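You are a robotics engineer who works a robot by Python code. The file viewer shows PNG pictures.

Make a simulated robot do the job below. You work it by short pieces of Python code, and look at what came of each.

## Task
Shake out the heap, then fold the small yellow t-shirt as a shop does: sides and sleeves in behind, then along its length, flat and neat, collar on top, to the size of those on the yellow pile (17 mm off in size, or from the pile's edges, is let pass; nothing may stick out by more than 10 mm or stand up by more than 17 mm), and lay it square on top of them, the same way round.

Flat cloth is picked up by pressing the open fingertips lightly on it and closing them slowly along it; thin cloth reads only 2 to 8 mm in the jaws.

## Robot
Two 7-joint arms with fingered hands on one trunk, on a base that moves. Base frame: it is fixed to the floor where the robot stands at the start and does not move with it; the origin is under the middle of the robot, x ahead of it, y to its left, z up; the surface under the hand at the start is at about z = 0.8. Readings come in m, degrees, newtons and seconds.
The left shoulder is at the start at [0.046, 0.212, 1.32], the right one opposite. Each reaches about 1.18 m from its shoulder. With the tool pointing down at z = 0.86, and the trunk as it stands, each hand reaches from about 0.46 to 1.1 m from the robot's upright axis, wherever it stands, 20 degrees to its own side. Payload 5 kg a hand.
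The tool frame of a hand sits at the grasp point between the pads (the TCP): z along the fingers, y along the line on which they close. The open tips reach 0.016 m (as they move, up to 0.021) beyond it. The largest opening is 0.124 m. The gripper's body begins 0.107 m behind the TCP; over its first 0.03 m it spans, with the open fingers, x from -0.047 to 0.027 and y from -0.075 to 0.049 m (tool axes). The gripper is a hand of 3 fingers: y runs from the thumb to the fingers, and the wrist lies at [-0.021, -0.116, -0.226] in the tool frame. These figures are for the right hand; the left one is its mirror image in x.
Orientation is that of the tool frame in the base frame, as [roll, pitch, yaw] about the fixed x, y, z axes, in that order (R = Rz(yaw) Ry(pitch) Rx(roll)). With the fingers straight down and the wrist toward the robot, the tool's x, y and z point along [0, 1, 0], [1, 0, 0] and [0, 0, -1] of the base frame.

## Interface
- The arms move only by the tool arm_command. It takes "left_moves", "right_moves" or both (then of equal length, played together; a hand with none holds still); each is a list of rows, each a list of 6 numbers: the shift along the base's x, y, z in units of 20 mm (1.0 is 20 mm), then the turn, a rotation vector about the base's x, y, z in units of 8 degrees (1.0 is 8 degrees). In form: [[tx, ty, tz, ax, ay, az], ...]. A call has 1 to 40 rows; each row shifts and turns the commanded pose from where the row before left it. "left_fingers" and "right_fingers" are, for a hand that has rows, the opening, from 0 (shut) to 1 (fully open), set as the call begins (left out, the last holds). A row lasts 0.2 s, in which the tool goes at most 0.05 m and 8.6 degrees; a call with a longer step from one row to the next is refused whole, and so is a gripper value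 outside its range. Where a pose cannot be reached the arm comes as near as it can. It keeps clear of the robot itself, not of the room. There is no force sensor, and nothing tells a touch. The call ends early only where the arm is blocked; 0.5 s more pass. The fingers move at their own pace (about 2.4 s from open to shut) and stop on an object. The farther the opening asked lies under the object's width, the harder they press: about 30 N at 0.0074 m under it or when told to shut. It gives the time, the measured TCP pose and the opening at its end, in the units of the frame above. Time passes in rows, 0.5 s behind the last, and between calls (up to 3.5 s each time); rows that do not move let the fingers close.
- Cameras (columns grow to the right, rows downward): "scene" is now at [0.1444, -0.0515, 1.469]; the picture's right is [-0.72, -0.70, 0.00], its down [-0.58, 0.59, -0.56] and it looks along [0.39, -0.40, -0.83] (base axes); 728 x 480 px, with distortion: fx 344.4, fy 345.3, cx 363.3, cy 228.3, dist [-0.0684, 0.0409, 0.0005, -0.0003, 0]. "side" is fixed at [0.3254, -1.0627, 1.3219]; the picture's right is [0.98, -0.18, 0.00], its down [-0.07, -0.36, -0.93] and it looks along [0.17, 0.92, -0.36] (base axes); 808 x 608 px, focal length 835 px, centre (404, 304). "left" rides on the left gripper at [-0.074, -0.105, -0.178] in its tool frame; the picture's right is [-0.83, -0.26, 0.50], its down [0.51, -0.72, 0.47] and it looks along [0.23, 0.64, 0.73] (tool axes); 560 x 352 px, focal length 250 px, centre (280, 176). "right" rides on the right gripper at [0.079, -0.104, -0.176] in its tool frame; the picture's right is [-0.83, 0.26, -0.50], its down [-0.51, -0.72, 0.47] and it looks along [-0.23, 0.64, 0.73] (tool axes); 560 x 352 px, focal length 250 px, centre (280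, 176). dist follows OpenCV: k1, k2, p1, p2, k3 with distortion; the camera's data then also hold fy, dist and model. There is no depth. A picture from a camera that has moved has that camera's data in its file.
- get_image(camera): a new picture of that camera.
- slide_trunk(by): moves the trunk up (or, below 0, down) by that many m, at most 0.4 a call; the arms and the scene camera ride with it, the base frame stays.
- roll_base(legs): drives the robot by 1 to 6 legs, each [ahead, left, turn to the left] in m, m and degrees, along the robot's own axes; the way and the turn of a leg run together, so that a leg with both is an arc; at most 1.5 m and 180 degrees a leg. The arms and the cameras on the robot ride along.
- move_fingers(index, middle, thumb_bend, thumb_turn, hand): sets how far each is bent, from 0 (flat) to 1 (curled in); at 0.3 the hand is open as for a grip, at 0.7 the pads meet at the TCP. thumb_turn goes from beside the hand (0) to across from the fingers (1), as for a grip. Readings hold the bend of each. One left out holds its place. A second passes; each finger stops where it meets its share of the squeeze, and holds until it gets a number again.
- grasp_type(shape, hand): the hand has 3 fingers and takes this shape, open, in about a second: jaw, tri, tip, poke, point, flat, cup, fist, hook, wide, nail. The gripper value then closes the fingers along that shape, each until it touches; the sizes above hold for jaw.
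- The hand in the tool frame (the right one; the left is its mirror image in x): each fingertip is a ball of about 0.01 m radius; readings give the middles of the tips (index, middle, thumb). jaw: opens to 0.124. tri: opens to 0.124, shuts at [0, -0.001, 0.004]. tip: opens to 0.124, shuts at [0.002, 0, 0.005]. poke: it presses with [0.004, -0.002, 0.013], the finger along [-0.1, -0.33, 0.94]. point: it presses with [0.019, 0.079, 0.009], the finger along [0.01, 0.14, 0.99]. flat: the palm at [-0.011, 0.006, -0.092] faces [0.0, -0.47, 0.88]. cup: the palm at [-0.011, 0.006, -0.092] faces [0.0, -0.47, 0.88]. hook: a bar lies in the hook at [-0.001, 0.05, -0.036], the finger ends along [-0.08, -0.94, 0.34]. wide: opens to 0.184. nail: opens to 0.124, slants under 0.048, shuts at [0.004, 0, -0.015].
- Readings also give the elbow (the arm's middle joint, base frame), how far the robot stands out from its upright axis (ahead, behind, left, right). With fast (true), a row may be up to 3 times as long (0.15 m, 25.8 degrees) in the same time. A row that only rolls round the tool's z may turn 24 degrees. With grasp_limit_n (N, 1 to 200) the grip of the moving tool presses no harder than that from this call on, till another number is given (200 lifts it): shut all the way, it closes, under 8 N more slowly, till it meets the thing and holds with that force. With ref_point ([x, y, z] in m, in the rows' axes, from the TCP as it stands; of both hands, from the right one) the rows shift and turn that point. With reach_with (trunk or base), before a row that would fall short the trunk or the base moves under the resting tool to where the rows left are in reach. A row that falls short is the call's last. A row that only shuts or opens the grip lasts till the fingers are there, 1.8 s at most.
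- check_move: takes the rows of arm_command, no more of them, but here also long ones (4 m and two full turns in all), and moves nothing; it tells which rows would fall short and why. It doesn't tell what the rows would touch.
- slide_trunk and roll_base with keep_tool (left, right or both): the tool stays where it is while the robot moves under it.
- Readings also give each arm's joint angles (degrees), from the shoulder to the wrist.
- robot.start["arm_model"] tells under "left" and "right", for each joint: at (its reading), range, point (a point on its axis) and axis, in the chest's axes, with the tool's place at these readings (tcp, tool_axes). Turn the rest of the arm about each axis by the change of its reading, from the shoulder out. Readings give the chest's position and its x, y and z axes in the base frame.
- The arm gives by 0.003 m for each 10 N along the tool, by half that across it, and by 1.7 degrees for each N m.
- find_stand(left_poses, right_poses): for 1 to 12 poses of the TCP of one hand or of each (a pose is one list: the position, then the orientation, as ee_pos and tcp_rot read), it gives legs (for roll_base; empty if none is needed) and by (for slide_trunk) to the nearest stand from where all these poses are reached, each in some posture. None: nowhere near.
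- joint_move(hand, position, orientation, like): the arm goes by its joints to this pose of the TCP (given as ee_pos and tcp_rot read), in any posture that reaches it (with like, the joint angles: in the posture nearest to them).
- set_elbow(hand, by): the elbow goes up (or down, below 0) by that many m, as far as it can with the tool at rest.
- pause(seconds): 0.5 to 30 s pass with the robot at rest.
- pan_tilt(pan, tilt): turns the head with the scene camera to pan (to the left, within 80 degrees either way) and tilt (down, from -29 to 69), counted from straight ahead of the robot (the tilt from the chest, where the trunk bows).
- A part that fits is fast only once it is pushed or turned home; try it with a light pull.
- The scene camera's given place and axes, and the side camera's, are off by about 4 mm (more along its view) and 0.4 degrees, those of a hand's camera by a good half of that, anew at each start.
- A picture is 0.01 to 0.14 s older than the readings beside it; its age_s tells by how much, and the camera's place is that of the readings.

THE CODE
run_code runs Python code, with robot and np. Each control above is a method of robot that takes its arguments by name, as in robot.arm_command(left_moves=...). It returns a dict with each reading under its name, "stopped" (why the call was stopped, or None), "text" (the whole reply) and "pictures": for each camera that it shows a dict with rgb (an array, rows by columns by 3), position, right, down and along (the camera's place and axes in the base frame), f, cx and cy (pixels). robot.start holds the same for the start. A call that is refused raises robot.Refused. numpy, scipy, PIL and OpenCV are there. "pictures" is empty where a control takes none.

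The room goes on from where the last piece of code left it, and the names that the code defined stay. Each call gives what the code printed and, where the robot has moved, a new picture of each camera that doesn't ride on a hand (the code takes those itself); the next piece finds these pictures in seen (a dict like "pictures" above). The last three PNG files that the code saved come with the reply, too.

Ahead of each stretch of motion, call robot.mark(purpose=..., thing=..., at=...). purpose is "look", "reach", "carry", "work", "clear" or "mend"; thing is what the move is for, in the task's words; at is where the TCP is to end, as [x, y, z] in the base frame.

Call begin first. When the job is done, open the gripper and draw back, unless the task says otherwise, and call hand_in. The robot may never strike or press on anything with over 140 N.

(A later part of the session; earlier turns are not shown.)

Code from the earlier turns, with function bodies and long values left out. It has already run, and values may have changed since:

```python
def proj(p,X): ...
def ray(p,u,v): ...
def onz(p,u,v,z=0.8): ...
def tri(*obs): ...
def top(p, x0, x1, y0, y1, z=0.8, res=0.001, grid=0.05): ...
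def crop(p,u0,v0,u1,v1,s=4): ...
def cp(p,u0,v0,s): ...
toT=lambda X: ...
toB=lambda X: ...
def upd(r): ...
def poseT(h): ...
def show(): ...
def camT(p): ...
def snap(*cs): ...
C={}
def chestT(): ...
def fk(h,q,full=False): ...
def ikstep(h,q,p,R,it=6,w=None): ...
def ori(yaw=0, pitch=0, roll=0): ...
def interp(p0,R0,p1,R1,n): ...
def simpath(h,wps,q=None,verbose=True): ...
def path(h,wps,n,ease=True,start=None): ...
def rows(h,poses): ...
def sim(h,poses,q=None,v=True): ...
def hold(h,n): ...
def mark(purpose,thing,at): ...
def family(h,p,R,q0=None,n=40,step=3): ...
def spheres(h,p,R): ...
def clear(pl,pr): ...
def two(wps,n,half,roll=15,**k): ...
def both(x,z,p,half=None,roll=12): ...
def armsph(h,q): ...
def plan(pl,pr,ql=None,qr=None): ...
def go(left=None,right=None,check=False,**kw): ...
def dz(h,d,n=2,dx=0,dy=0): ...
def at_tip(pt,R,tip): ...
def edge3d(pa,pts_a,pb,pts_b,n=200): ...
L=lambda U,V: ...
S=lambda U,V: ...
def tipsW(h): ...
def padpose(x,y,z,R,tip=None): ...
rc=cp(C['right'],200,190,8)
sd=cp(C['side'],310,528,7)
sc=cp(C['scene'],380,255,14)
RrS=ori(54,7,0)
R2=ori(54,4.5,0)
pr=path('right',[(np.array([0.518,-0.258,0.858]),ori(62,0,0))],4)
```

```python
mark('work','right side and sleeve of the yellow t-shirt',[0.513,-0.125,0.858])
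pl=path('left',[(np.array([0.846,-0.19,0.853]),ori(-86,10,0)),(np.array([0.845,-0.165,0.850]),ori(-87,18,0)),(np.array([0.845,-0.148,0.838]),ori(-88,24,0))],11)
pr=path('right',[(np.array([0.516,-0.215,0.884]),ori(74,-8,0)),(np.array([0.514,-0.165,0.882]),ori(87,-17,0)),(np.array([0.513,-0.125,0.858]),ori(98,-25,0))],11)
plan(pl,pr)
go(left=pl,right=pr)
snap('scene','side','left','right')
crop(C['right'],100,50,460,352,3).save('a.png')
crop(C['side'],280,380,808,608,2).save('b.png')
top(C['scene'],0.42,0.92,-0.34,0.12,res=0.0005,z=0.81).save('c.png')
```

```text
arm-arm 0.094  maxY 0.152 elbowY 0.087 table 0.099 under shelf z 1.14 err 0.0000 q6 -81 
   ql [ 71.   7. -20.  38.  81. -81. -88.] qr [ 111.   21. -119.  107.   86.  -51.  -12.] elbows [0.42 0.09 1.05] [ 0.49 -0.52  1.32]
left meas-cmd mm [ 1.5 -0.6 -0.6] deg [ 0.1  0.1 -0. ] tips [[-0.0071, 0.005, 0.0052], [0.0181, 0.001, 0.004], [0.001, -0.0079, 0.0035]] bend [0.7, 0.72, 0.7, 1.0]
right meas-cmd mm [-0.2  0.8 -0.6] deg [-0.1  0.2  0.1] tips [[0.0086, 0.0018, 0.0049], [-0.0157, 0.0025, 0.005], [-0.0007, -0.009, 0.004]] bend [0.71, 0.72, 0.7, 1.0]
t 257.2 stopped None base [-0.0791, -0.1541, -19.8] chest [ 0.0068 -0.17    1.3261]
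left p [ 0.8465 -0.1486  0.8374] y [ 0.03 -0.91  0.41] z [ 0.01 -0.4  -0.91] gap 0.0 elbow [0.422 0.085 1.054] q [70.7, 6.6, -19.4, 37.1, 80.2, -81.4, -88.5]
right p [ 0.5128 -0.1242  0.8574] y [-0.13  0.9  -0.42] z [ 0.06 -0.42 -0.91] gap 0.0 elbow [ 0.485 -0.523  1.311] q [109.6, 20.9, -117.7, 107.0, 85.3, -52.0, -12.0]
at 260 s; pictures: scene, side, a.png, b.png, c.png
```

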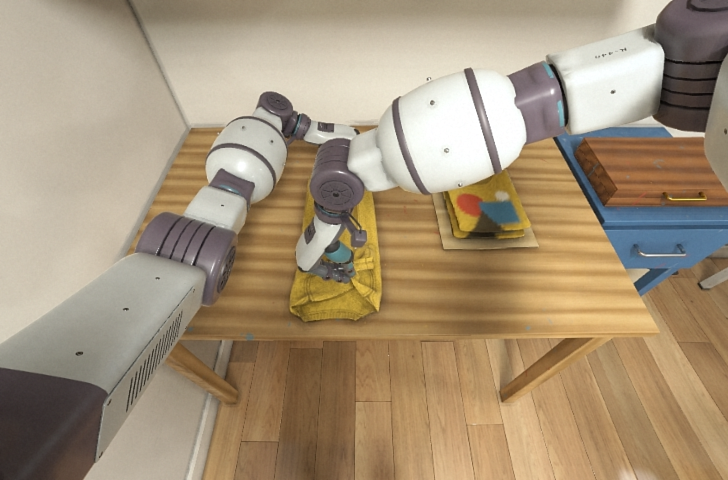

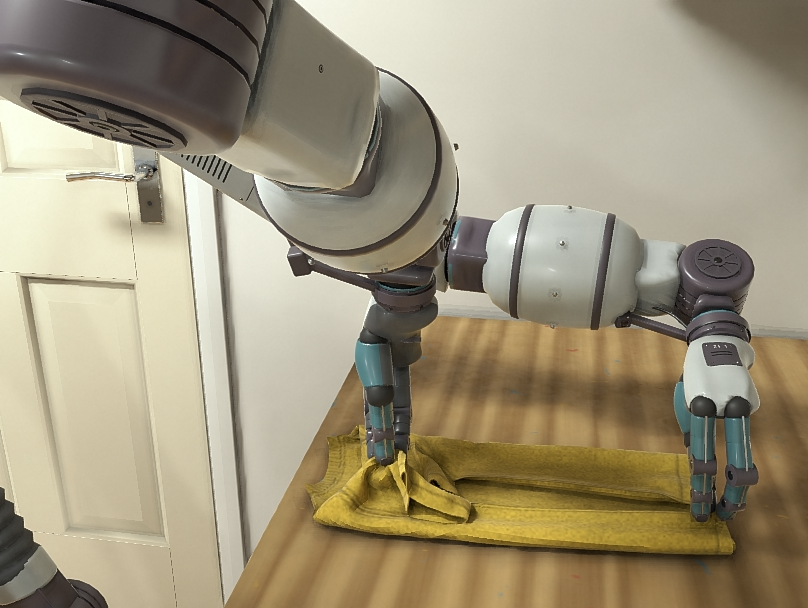

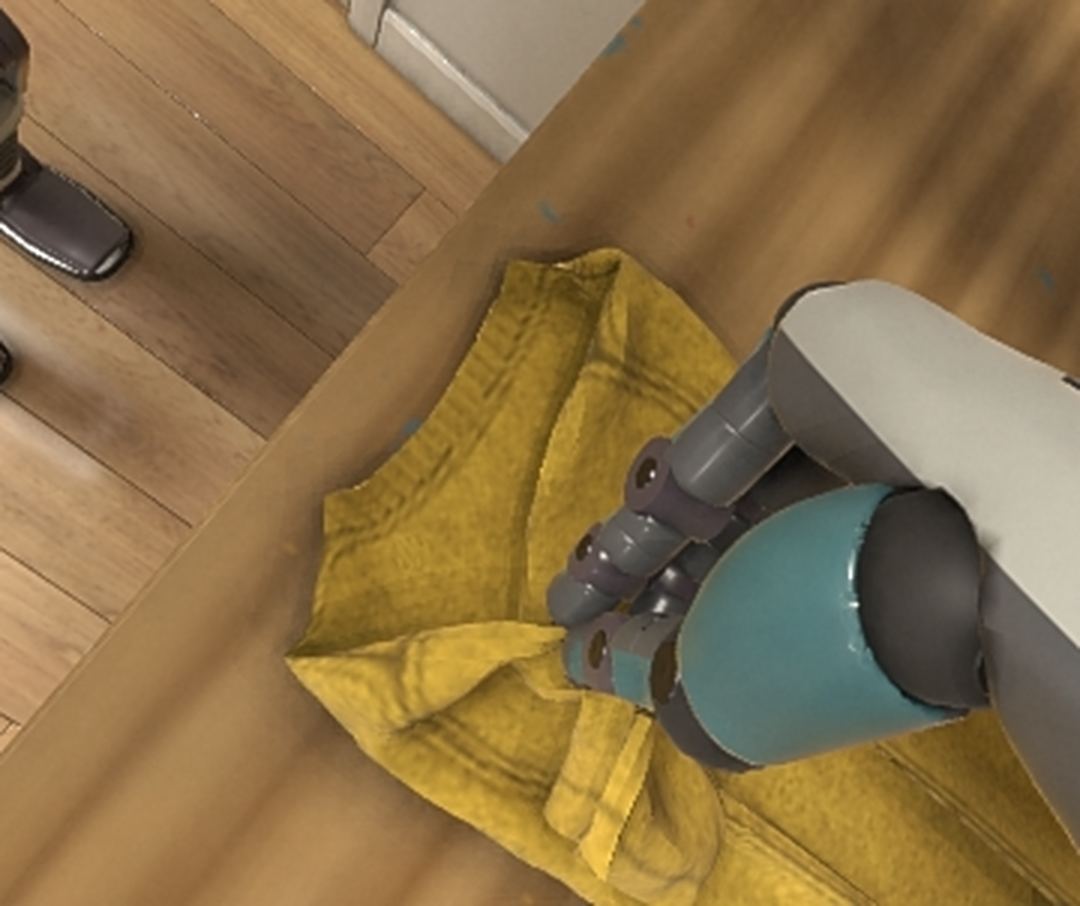

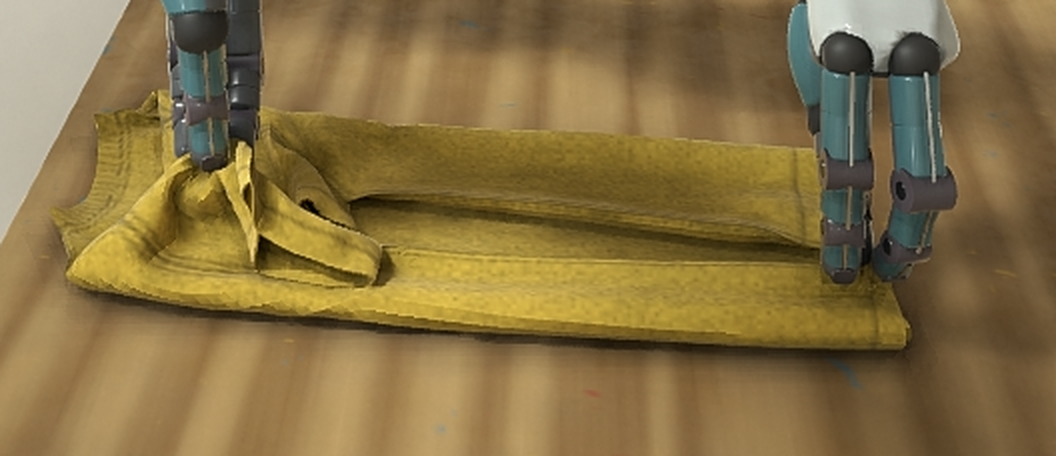

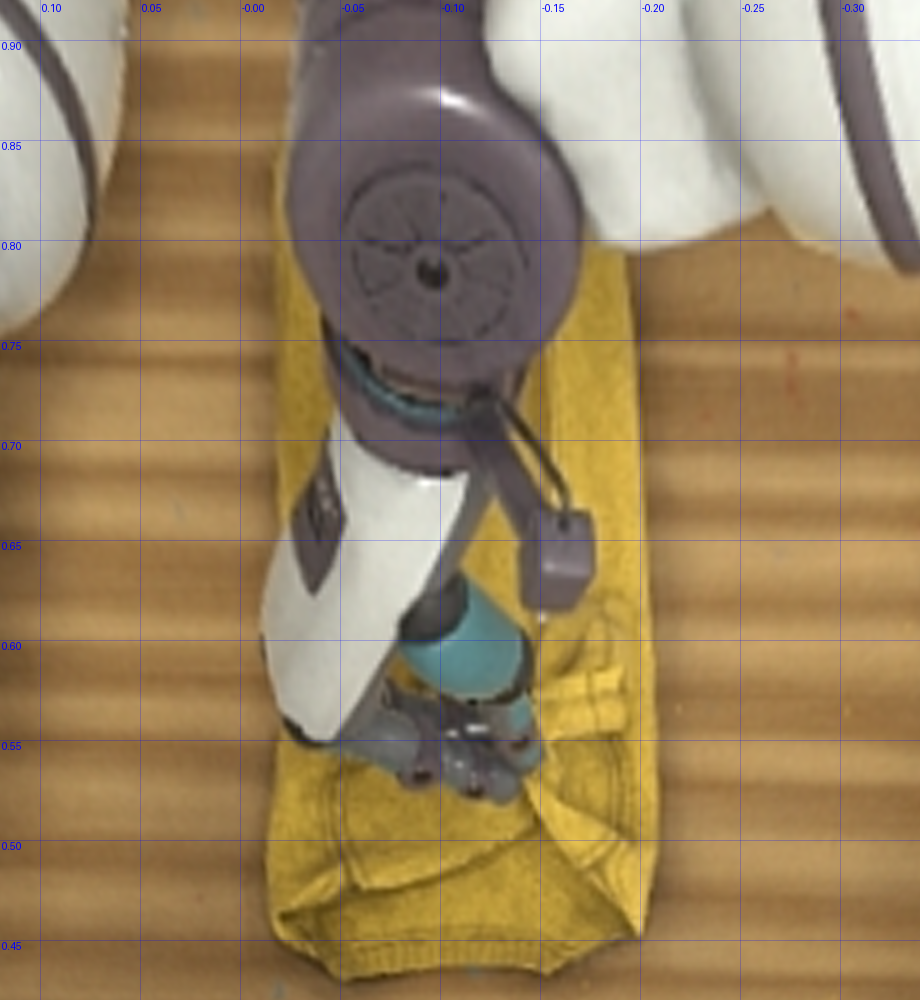

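```python
mark('work','right side and sleeve of the yellow t-shirt',[0.513,-0.088,0.843])
pl=path('left',[(np.array([0.845,-0.134,0.829]),ori(-88,26,0))],6)
pr=path('right',[(np.array([0.513,-0.088,0.845]),ori(104,-34,0))],6)
plan(pl,pr)
go(left=pl,right=pr)
snap('scene','side','left','right')
crop(C['right'],150,100,460,352,3).save('a.png')
crop(C['side'],290,400,530,560,5).save('b.png')
top(C['scene'],0.42,0.92,-0.34,0.12,res=0.0005,z=0.81).save('c.png')
```

```text
arm-arm 0.036  maxY 0.157 elbowY 0.090 table 0.088 under shelf z 1.09 err 0.0000 q6 -82 
   ql [ 71.   7. -18.  34.  82. -82. -92.] qr [ 110.   11. -119.  101.   86.  -58.  -13.] elbows [0.42 0.09 1.06] [ 0.5  -0.44  1.31]
left meas-cmd mm [ 0.9 -0.4 -0.9] deg [-0.   0.3  0.2] tips [[-0.0071, 0.005, 0.0052], [0.0181, 0.001, 0.004], [0.001, -0.0079, 0.0035]] bend [0.7, 0.72, 0.7, 1.0]
right meas-cmd mm [ 0.2 -0.4 -2.4] deg [ 0.  -0.1 -0. ] tips [[0.0086, 0.0018, 0.0049], [-0.0157, 0.0025, 0.005], [-0.0007, -0.009, 0.004]] bend [0.71, 0.71, 0.7, 1.0]
t 262.6 stopped None base [-0.0791, -0.1542, -19.8] chest [ 0.007  -0.1701  1.3253]
left p [ 0.8459 -0.1344  0.8281] y [ 0.04 -0.9   0.44] z [ 0.01 -0.44 -0.9 ] gap 0.0 elbow [0.424 0.089 1.056] q [71.2, 6.9, -17.9, 33.9, 81.8, -82.2, -91.8]
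right p [ 0.5132 -0.0884  0.8426] y [-0.2   0.8  -0.56] z [ 0.14 -0.54 -0.83] gap 0.0 elbow [ 0.5   -0.449  1.293] q [107.6, 12.0, -116.8, 101.5, 83.6, -60.8, -12.8]
at 263 s; pictures: scene, side, a.png, b.png, c.png
```

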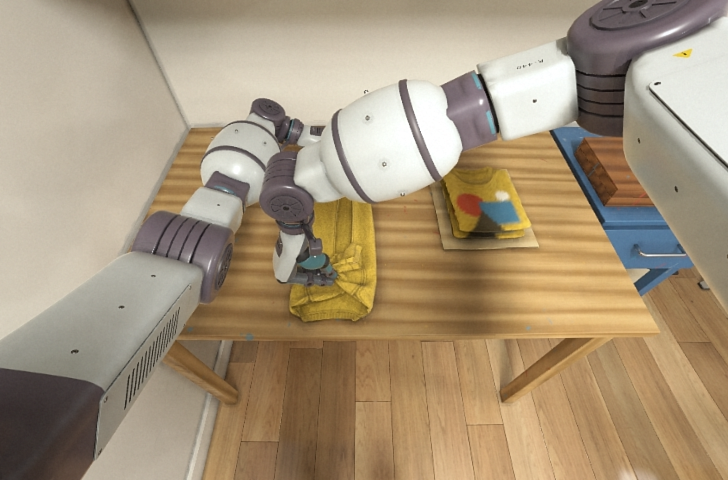

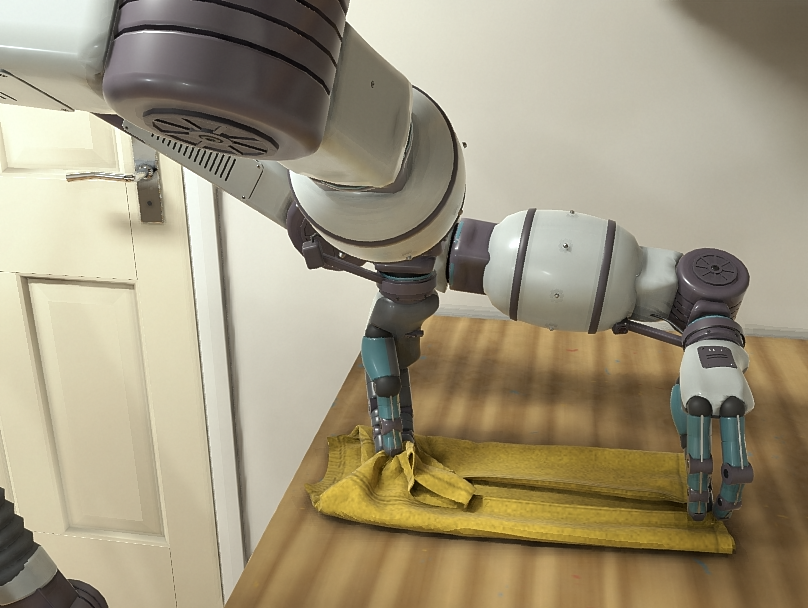

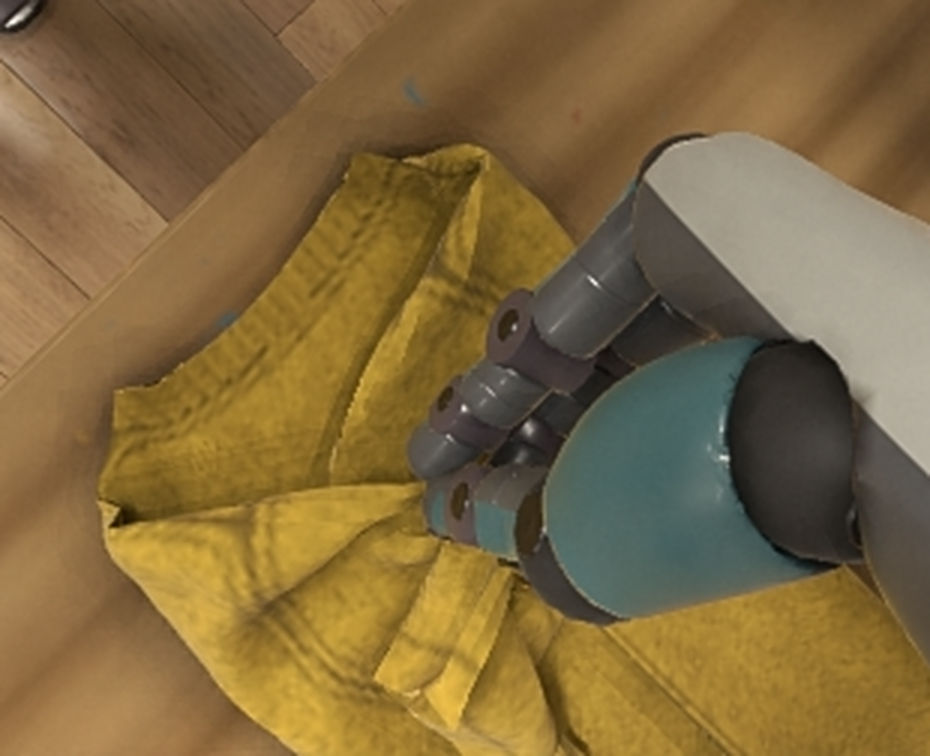

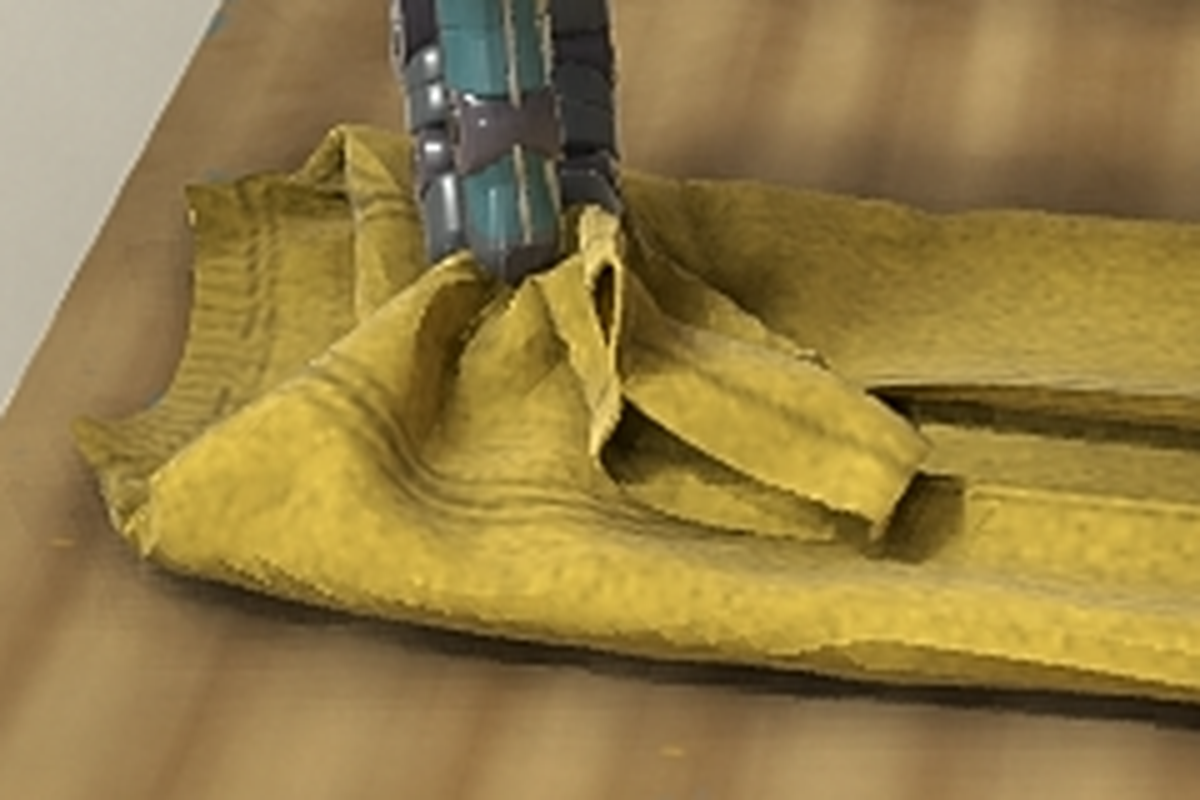

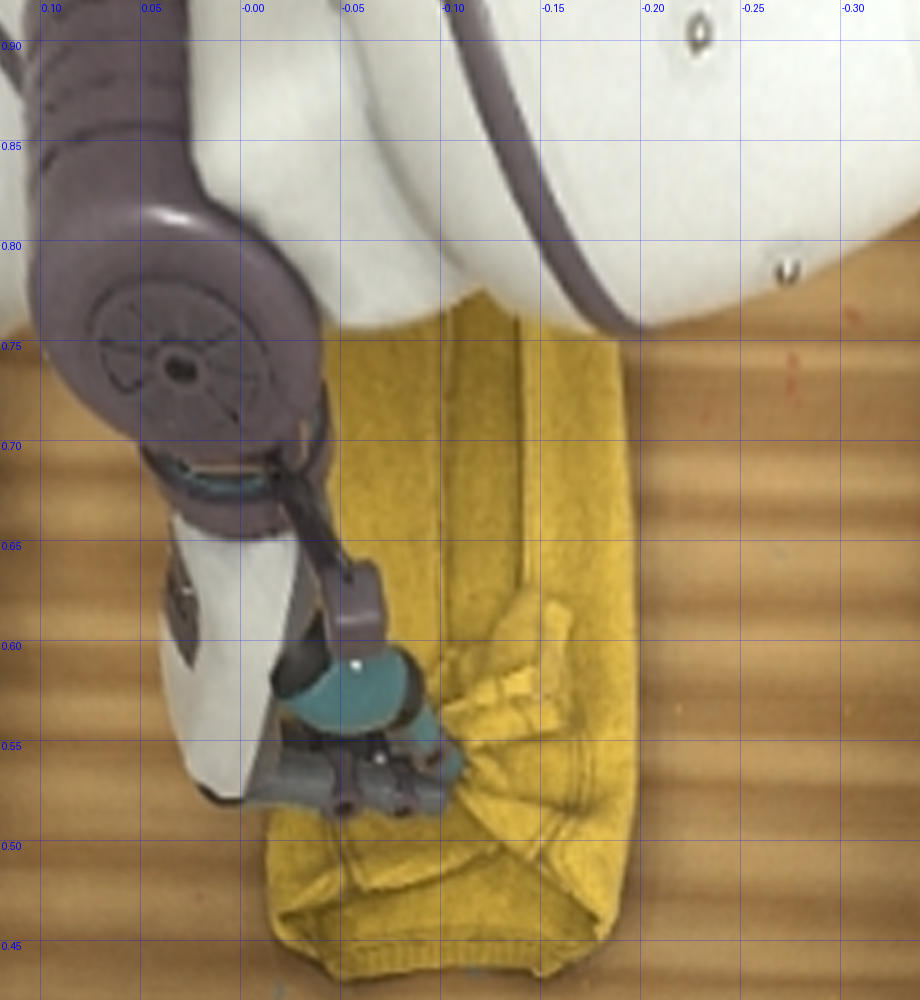

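```python
for u,v in [(733,553),(680,551),(600,547),(520,542),(440,534),(380,525),(322,514)]:
    print((u,v),onz(C['side'],u,v,0.803).round(3))
crop(C['side'],560,430,760,570,6).save('a.png')
crop(C['left'],0,0,560,352,2).save('b.png')
```

```text
(733, 553) [ 0.87  -0.182  0.803]
(680, 551) [ 0.82  -0.187  0.803]
(600, 547) [ 0.744 -0.194  0.803]
(520, 542) [ 0.667 -0.199  0.803]
(440, 534) [ 0.587 -0.199  0.803]
(380, 525) [ 0.525 -0.195  0.803]
(322, 514) [ 0.462 -0.186  0.803]
at 263 s; pictures: a.png, b.png
```

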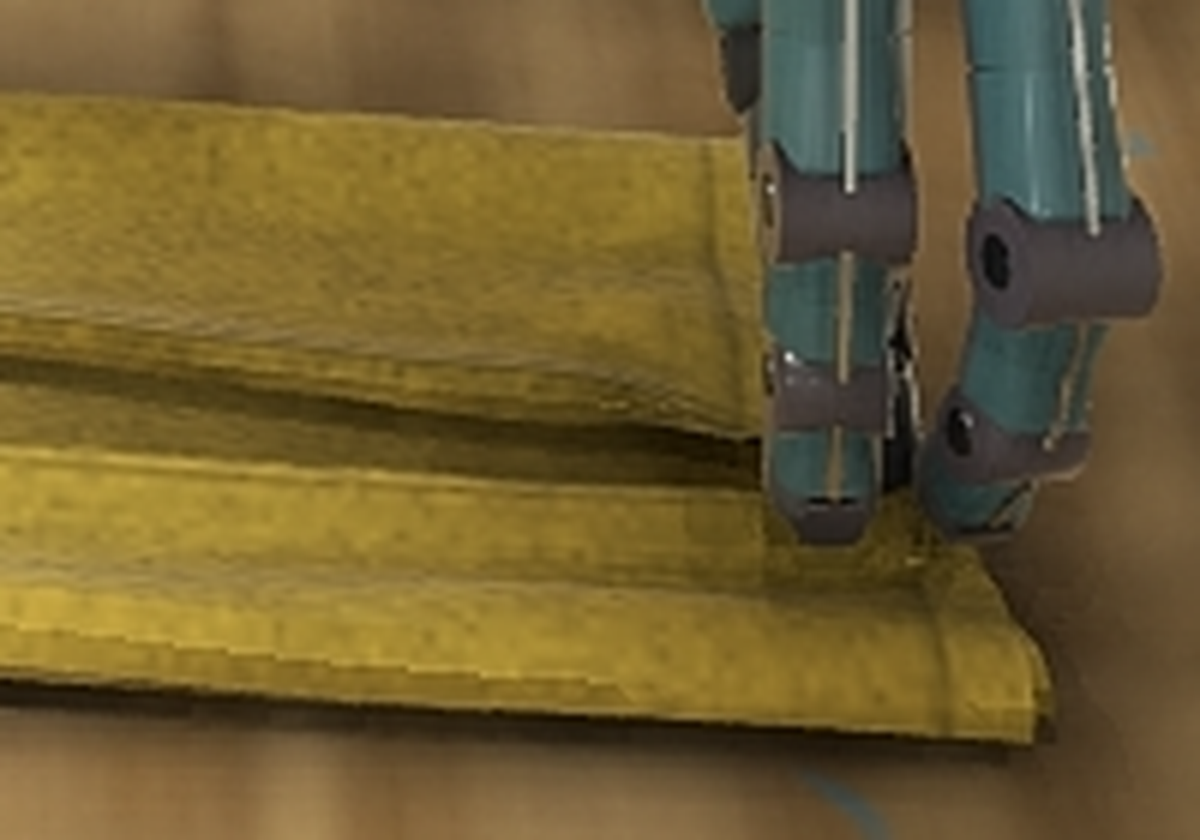

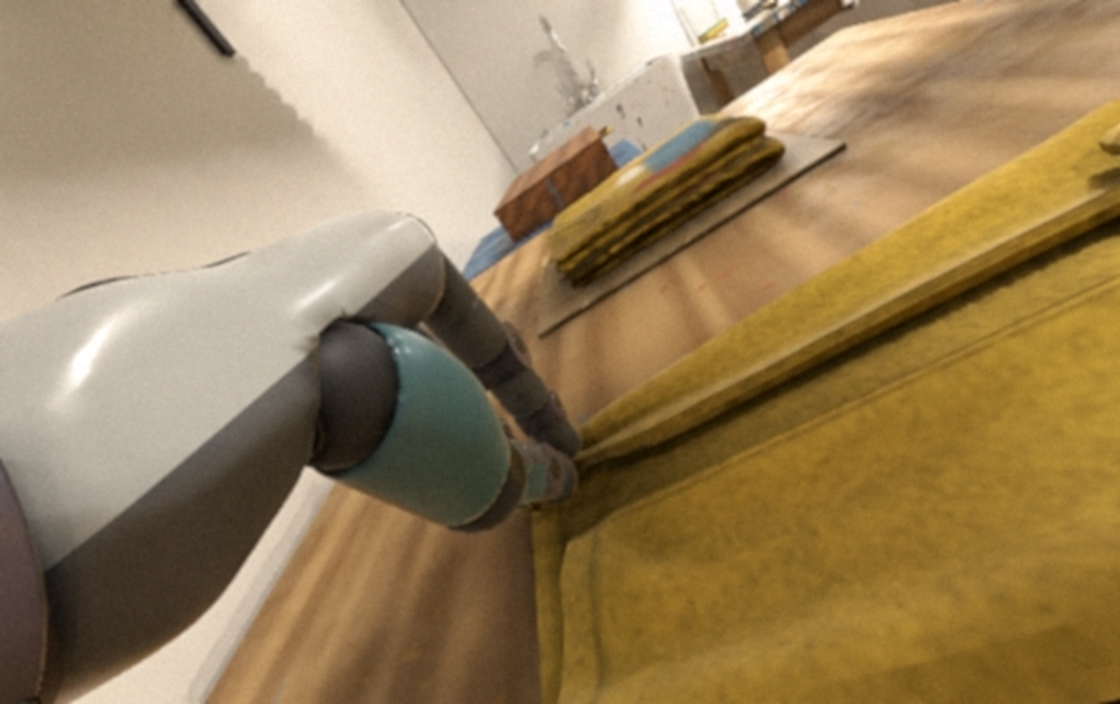

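```python
mark('work','right sleeve of the yellow t-shirt',[0.513,-0.092,0.836])
go(right=path('right',[(np.array([0.513,-0.091,0.836]),ori(100,-18,0))],3))
mark('clear','right sleeve of the yellow t-shirt',[0.53,-0.15,0.90])
pr=hold('right',2)+path('right',[(np.array([0.511,-0.091,0.875]),ori(95,-14,0)),(np.array([0.53,-0.15,0.905]),ori(65,0,0))],9)
plan(hold('left',11),pr)
go(right=pr,rf=0.22)
snap('scene','side','left','right')
crop(C['right'],150,80,400,300,4).save('a.png')
crop(C['side'],290,400,530,560,5).save('b.png')
top(C['scene'],0.42,0.92,-0.34,0.12,res=0.0005,z=0.81).save('c.png')
```

```text
right meas-cmd mm [-0.3 -0.4 -1.7] deg [-0.2  0.2  0. ] tips [[0.0084, 0.0012, 0.0037], [-0.0157, 0.0025, 0.005], [-0.0006, -0.01, 0.0037]] bend [0.71, 0.72, 0.7, 1.0]
t 264.3 stopped None base [-0.0791, -0.1542, -19.8] chest [ 0.0071 -0.17    1.3253]
left p [ 0.846  -0.1345  0.8282] y [ 0.04 -0.9   0.44] z [ 0.01 -0.44 -0.9 ] gap 0.0 elbow [0.424 0.088 1.056] q [71.2, 6.9, -17.9, 33.9, 81.8, -82.2, -91.8]
right p [ 0.5127 -0.0914  0.8343] y [-0.17  0.94 -0.31] z [ 0.05 -0.31 -0.95] gap 0.0 elbow [ 0.479 -0.529  1.259] q [103.0, 21.8, -112.6, 104.5, 83.9, -49.6, -16.9]
arm-arm 0.070  maxY 0.157 elbowY 0.090 table 0.088 under shelf z 1.08 err 0.0000 q6 -82 
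   ql [ 71.   7. -18.  35.  82. -82. -92.] qr [ 100.   42. -106.  120.   59.  -40.   24.] elbows [0.42 0.09 1.05] [ 0.4  -0.68  1.25]
right meas-cmd mm [-1.1 -0.2 -0.9] deg [ 0.1  0.2 -0. ] tips [[0.0083, 0.0229, 0.0052], [-0.015, 0.0226, 0.0055], [-0.0005, -0.0246, 0.0031]] bend [0.61, 0.61, 0.61, 1.0]
t 267.6 stopped None base [-0.0791, -0.1542, -19.8] chest [ 0.0071 -0.1702  1.3253]
left p [ 0.846  -0.1345  0.8283] y [ 0.04 -0.9   0.44] z [ 0.01 -0.44 -0.9 ] gap 0.0 elbow [0.424 0.089 1.056] q [71.2, 6.9, -17.9, 33.9, 81.8, -82.2, -91.8]
right p [ 0.5289 -0.1502  0.9041] y [0.42 0.91 0.  ] z [-0.  0. -1.] gap 0.0283 elbow [ 0.398 -0.677  1.253] q [100.1, 42.2, -105.4, 119.9, 58.9, -40.1, 24.0]
at 268 s; pictures: scene, side, a.png, b.png, c.png
```

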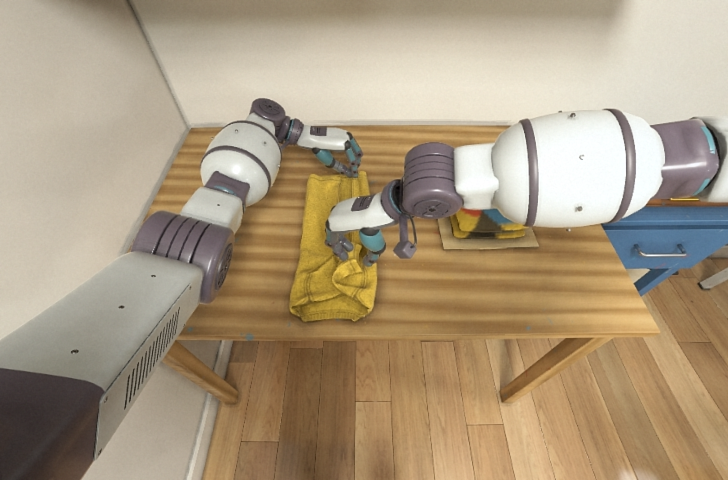

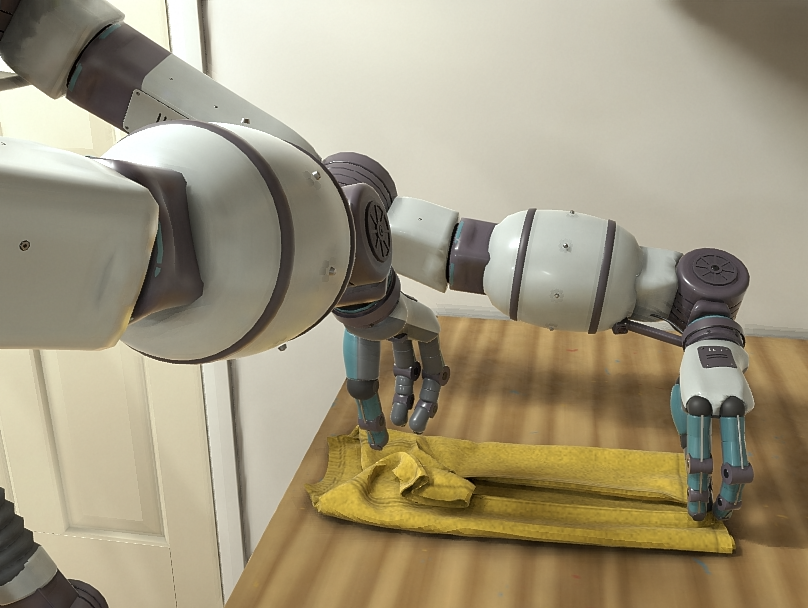

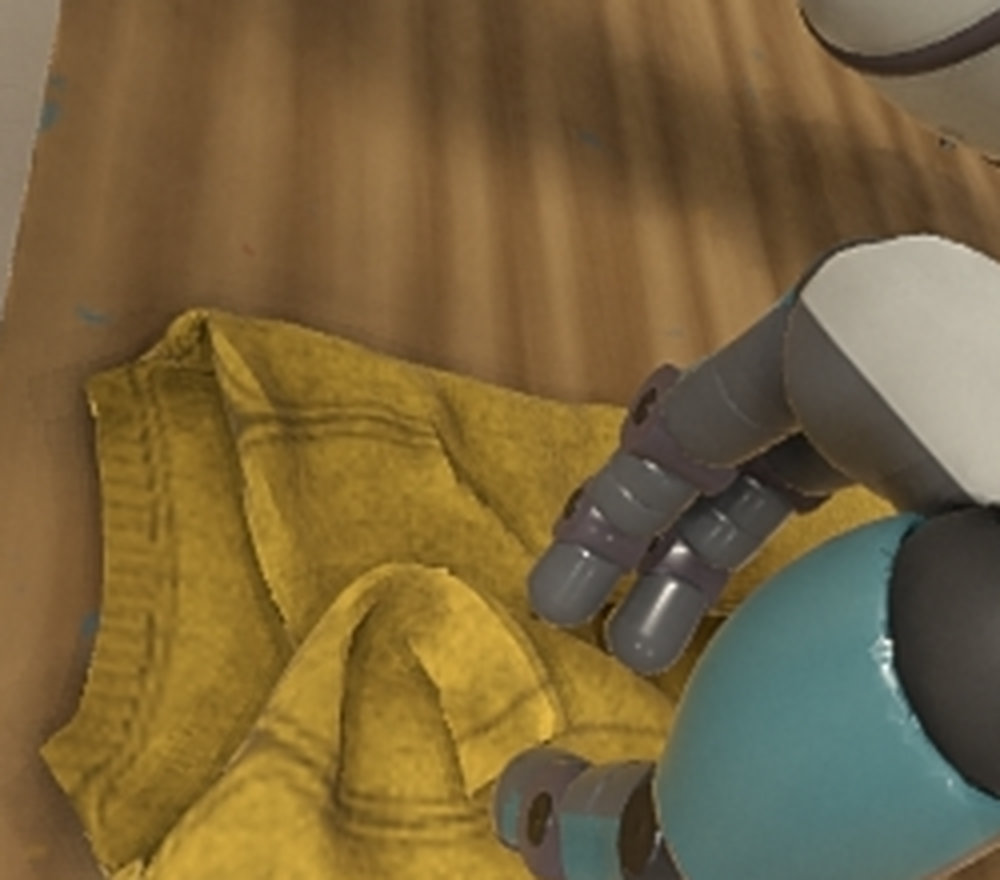

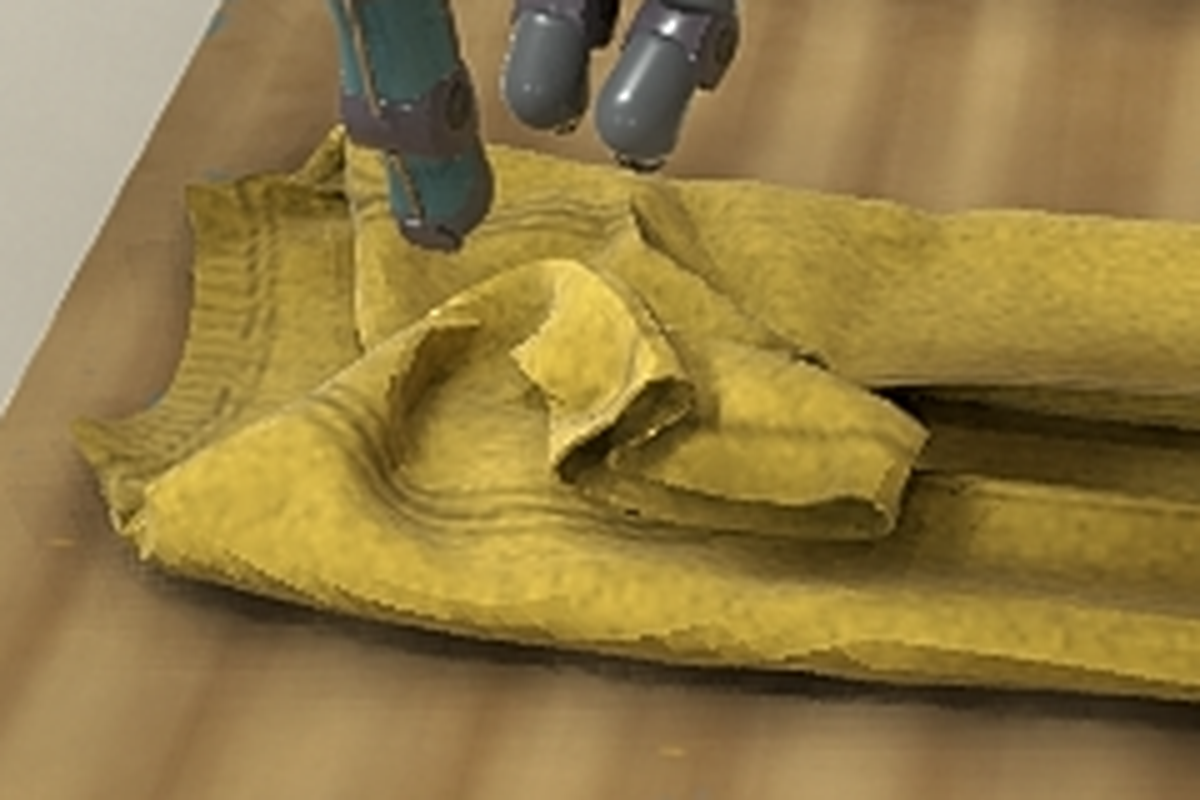

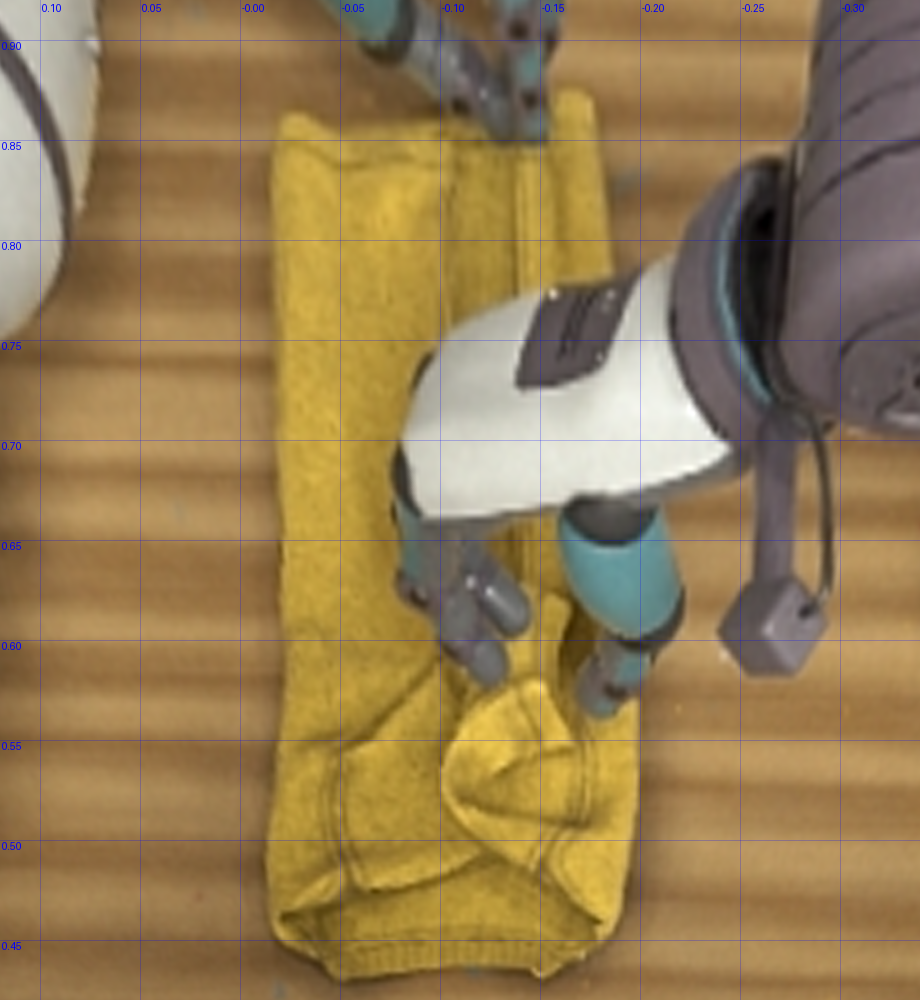

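```python
crop(C['right'],200,200,360,340,7).save('a.png')
crop(C['side'],370,435,490,520,10).save('b.png')
crop(C['scene'],325,245,385,300,16).save('c.png')
```

```text
at 268 s; pictures: a.png, b.png, c.png
```

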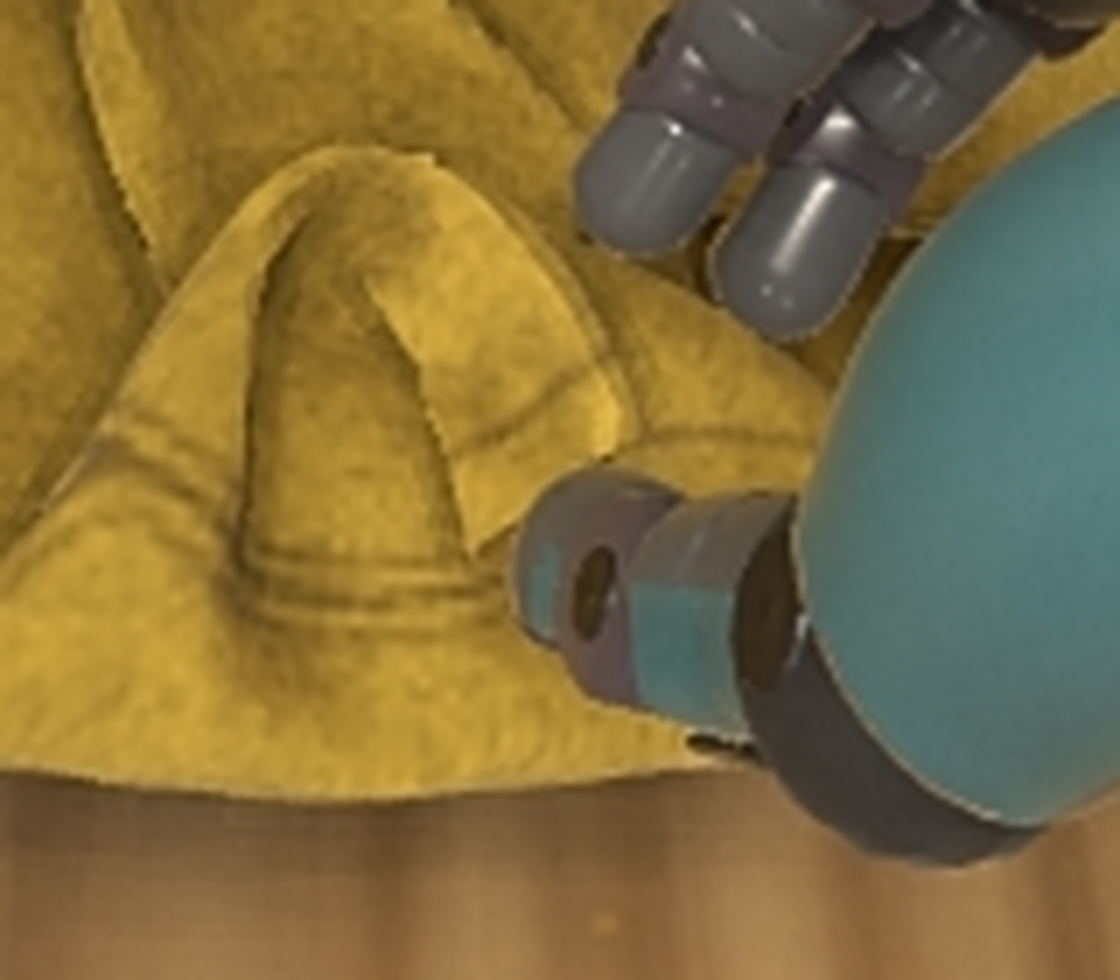

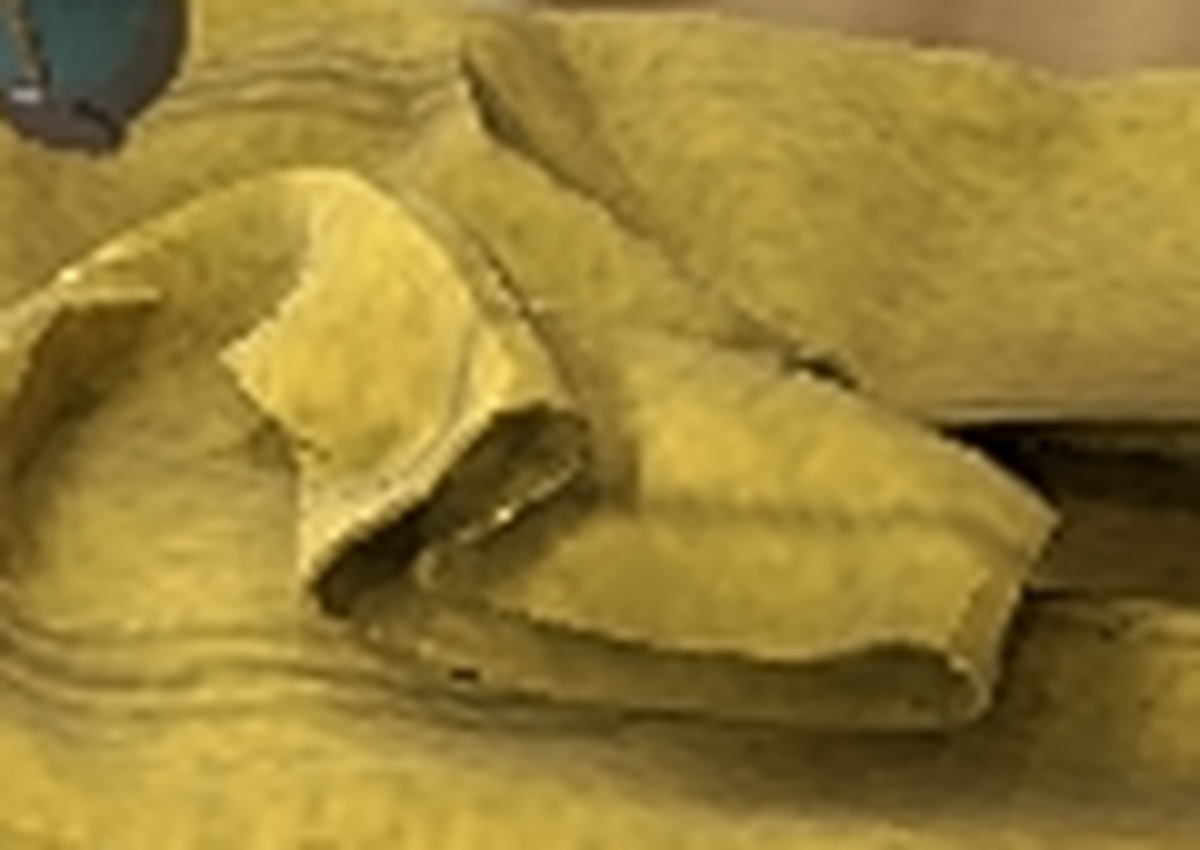

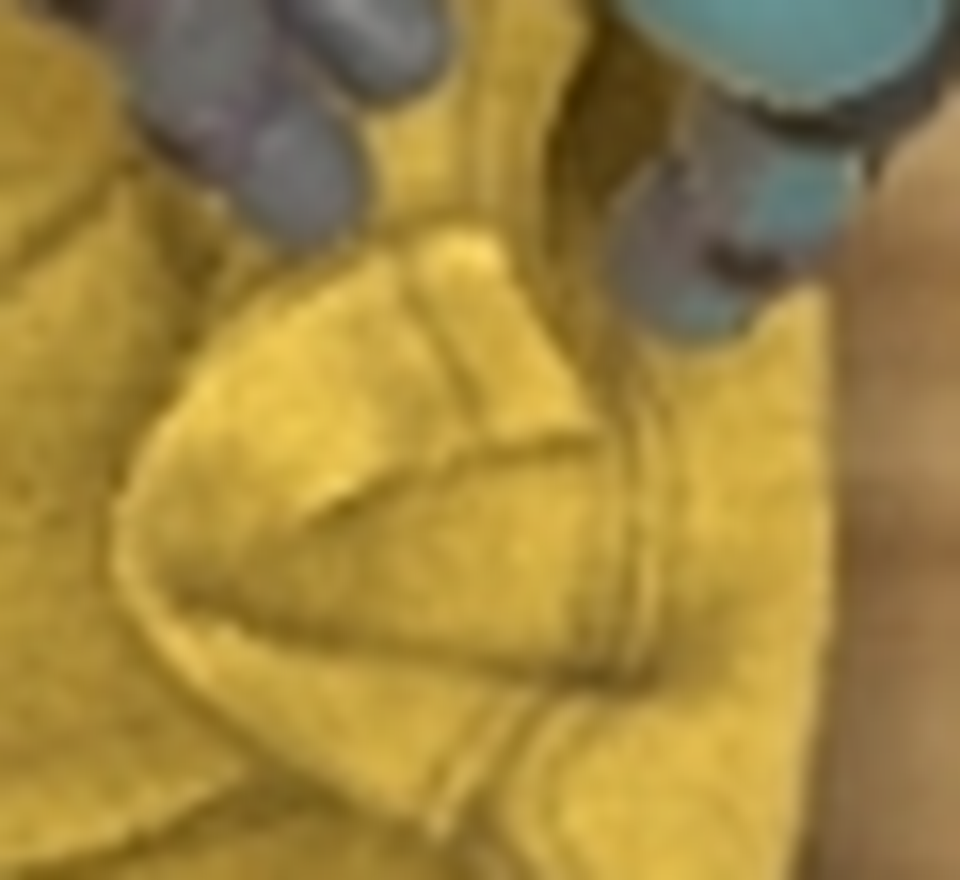

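```python
rc=cp(C['right'],200,200,7); sd=cp(C['side'],370,435,10); sc=cp(C['scene'],325,245,16)
for nm,obs in [('corner',[rc(615,450),sd(560,410),sc(490,240)]),
 ('rimnear',[rc(475,555),sd(308,580),sc(600,430)]),
 ('bendtop',[rc(370,150),sd(290,172),sc(118,540)]),
 ('kink',[rc(415,370),sd(225,355),sc(380,475)]),
 ('shtip',[rc(95,440),sc(440,830)]),
 ('armhole valley',[rc(380,590),sd(250,660),sc(635,540)]),
 ('lobe rim',[sd(640,650),sc(545,180)]),
 ]:
    p,e=tri(*obs); print(nm,p.round(4),[np.round(x,1).tolist() for x in e])
print(onz(C['side'],370+98.5,435+70,0.825).round(3),onz(C['scene'],363,248,0.825).round(3))
```

```text
corner [ 0.5623 -0.1486  0.8346] [[2.9, 1.8], [-2.6, 1.3], [-1.6, 0.1]]
rimnear [ 0.5395 -0.1634  0.8224] [[1.5, 3.2], [-1.3, 0.1], [-1.7, 0.1]]
bendtop [ 0.5228 -0.0982  0.8281] [[1.7, 2.2], [-4.2, 1.8], [-2.0, -1.5]]
kink [ 0.5265 -0.1356  0.8313] [[1.3, 2.0], [-0.5, -0.4], [-1.0, 0.4]]
shtip [ 0.471  -0.1467  0.8402] [[-0.4, 0.4], [-0.2, -0.2]]
armhole valley [ 0.5303 -0.1664  0.8112] [[3.6, 3.0], [-4.6, 2.0], [-2.5, -0.5]]
lobe rim [ 0.5784 -0.1609  0.8194] [[3.0, -2.3], [0.7, 1.5]]
[ 0.613 -0.177  0.825] [ 0.6   -0.169  0.825]
at 268 s; pictures: none, as the robot has not moved
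```

```python
Rr=ori(25,-10,0)
mark('reach','right sleeve cuff of the yellow t-shirt',[0.552,-0.137,0.84])
pr=path('right',[(np.array([0.551,-0.138,0.872]),Rr),(np.array([0.552,-0.137,0.8395]),Rr)],9)
pr2=path('right',[(np.array([0.552,-0.105,0.862]),ori(60,-10,0)),(np.array([0.545,-0.065,0.842]),ori(100,-12,0))],12,start=pr[-1])
plan(hold('left',21),pr+pr2)
go(right=pr,rf=0.19)
print(tipsW('right'))
snap('scene','side','right')
crop(C['right'],200,150,400,320,5).save('a.png')
crop(C['side'],370,415,490,520,9).save('b.png')
```

```text
arm-arm 0.066  maxY 0.157 elbowY 0.090 table 0.088 under shelf z 1.08 err 0.0000 q6 -82 
   ql [ 71.   7. -18.  35.  82. -82. -92.] qr [ 100.   22. -108.   99.   89.  -47.  -25.] elbows [0.42 0.09 1.05] [ 0.48 -0.53  1.24]
right meas-cmd mm [-0.2  0.2 -1.7] deg [ 0.   0.1 -0.1] tips [[0.008, 0.0211, 0.0055], [-0.015, 0.0216, 0.0044], [0.0003, -0.0234, 0.0035]] bend [0.63, 0.62, 0.63, 1.0]
t 270.2 stopped None base [-0.0791, -0.1541, -19.8] chest [ 0.0067 -0.17    1.326 ]
left p [ 0.846  -0.1343  0.8283] y [ 0.04 -0.9   0.44] z [ 0.01 -0.44 -0.9 ] gap 0.0 elbow [0.424 0.088 1.057] q [71.2, 6.9, -17.9, 33.6, 81.8, -82.1, -92.0]
right p [ 0.5518 -0.1368  0.8378] y [ 0.89  0.41 -0.18] z [-0.16 -0.07 -0.98] gap 0.0231 elbow [ 0.424 -0.613  1.184] q [90.7, 33.0, -100.6, 114.3, 42.1, -66.2, 68.1]
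[[ 0.5663 -0.1212  0.8287]
 [ 0.5767 -0.1418  0.8297]
 [ 0.5302 -0.1465  0.8385]]
at 270 s; pictures: scene, side, a.png, b.png
```

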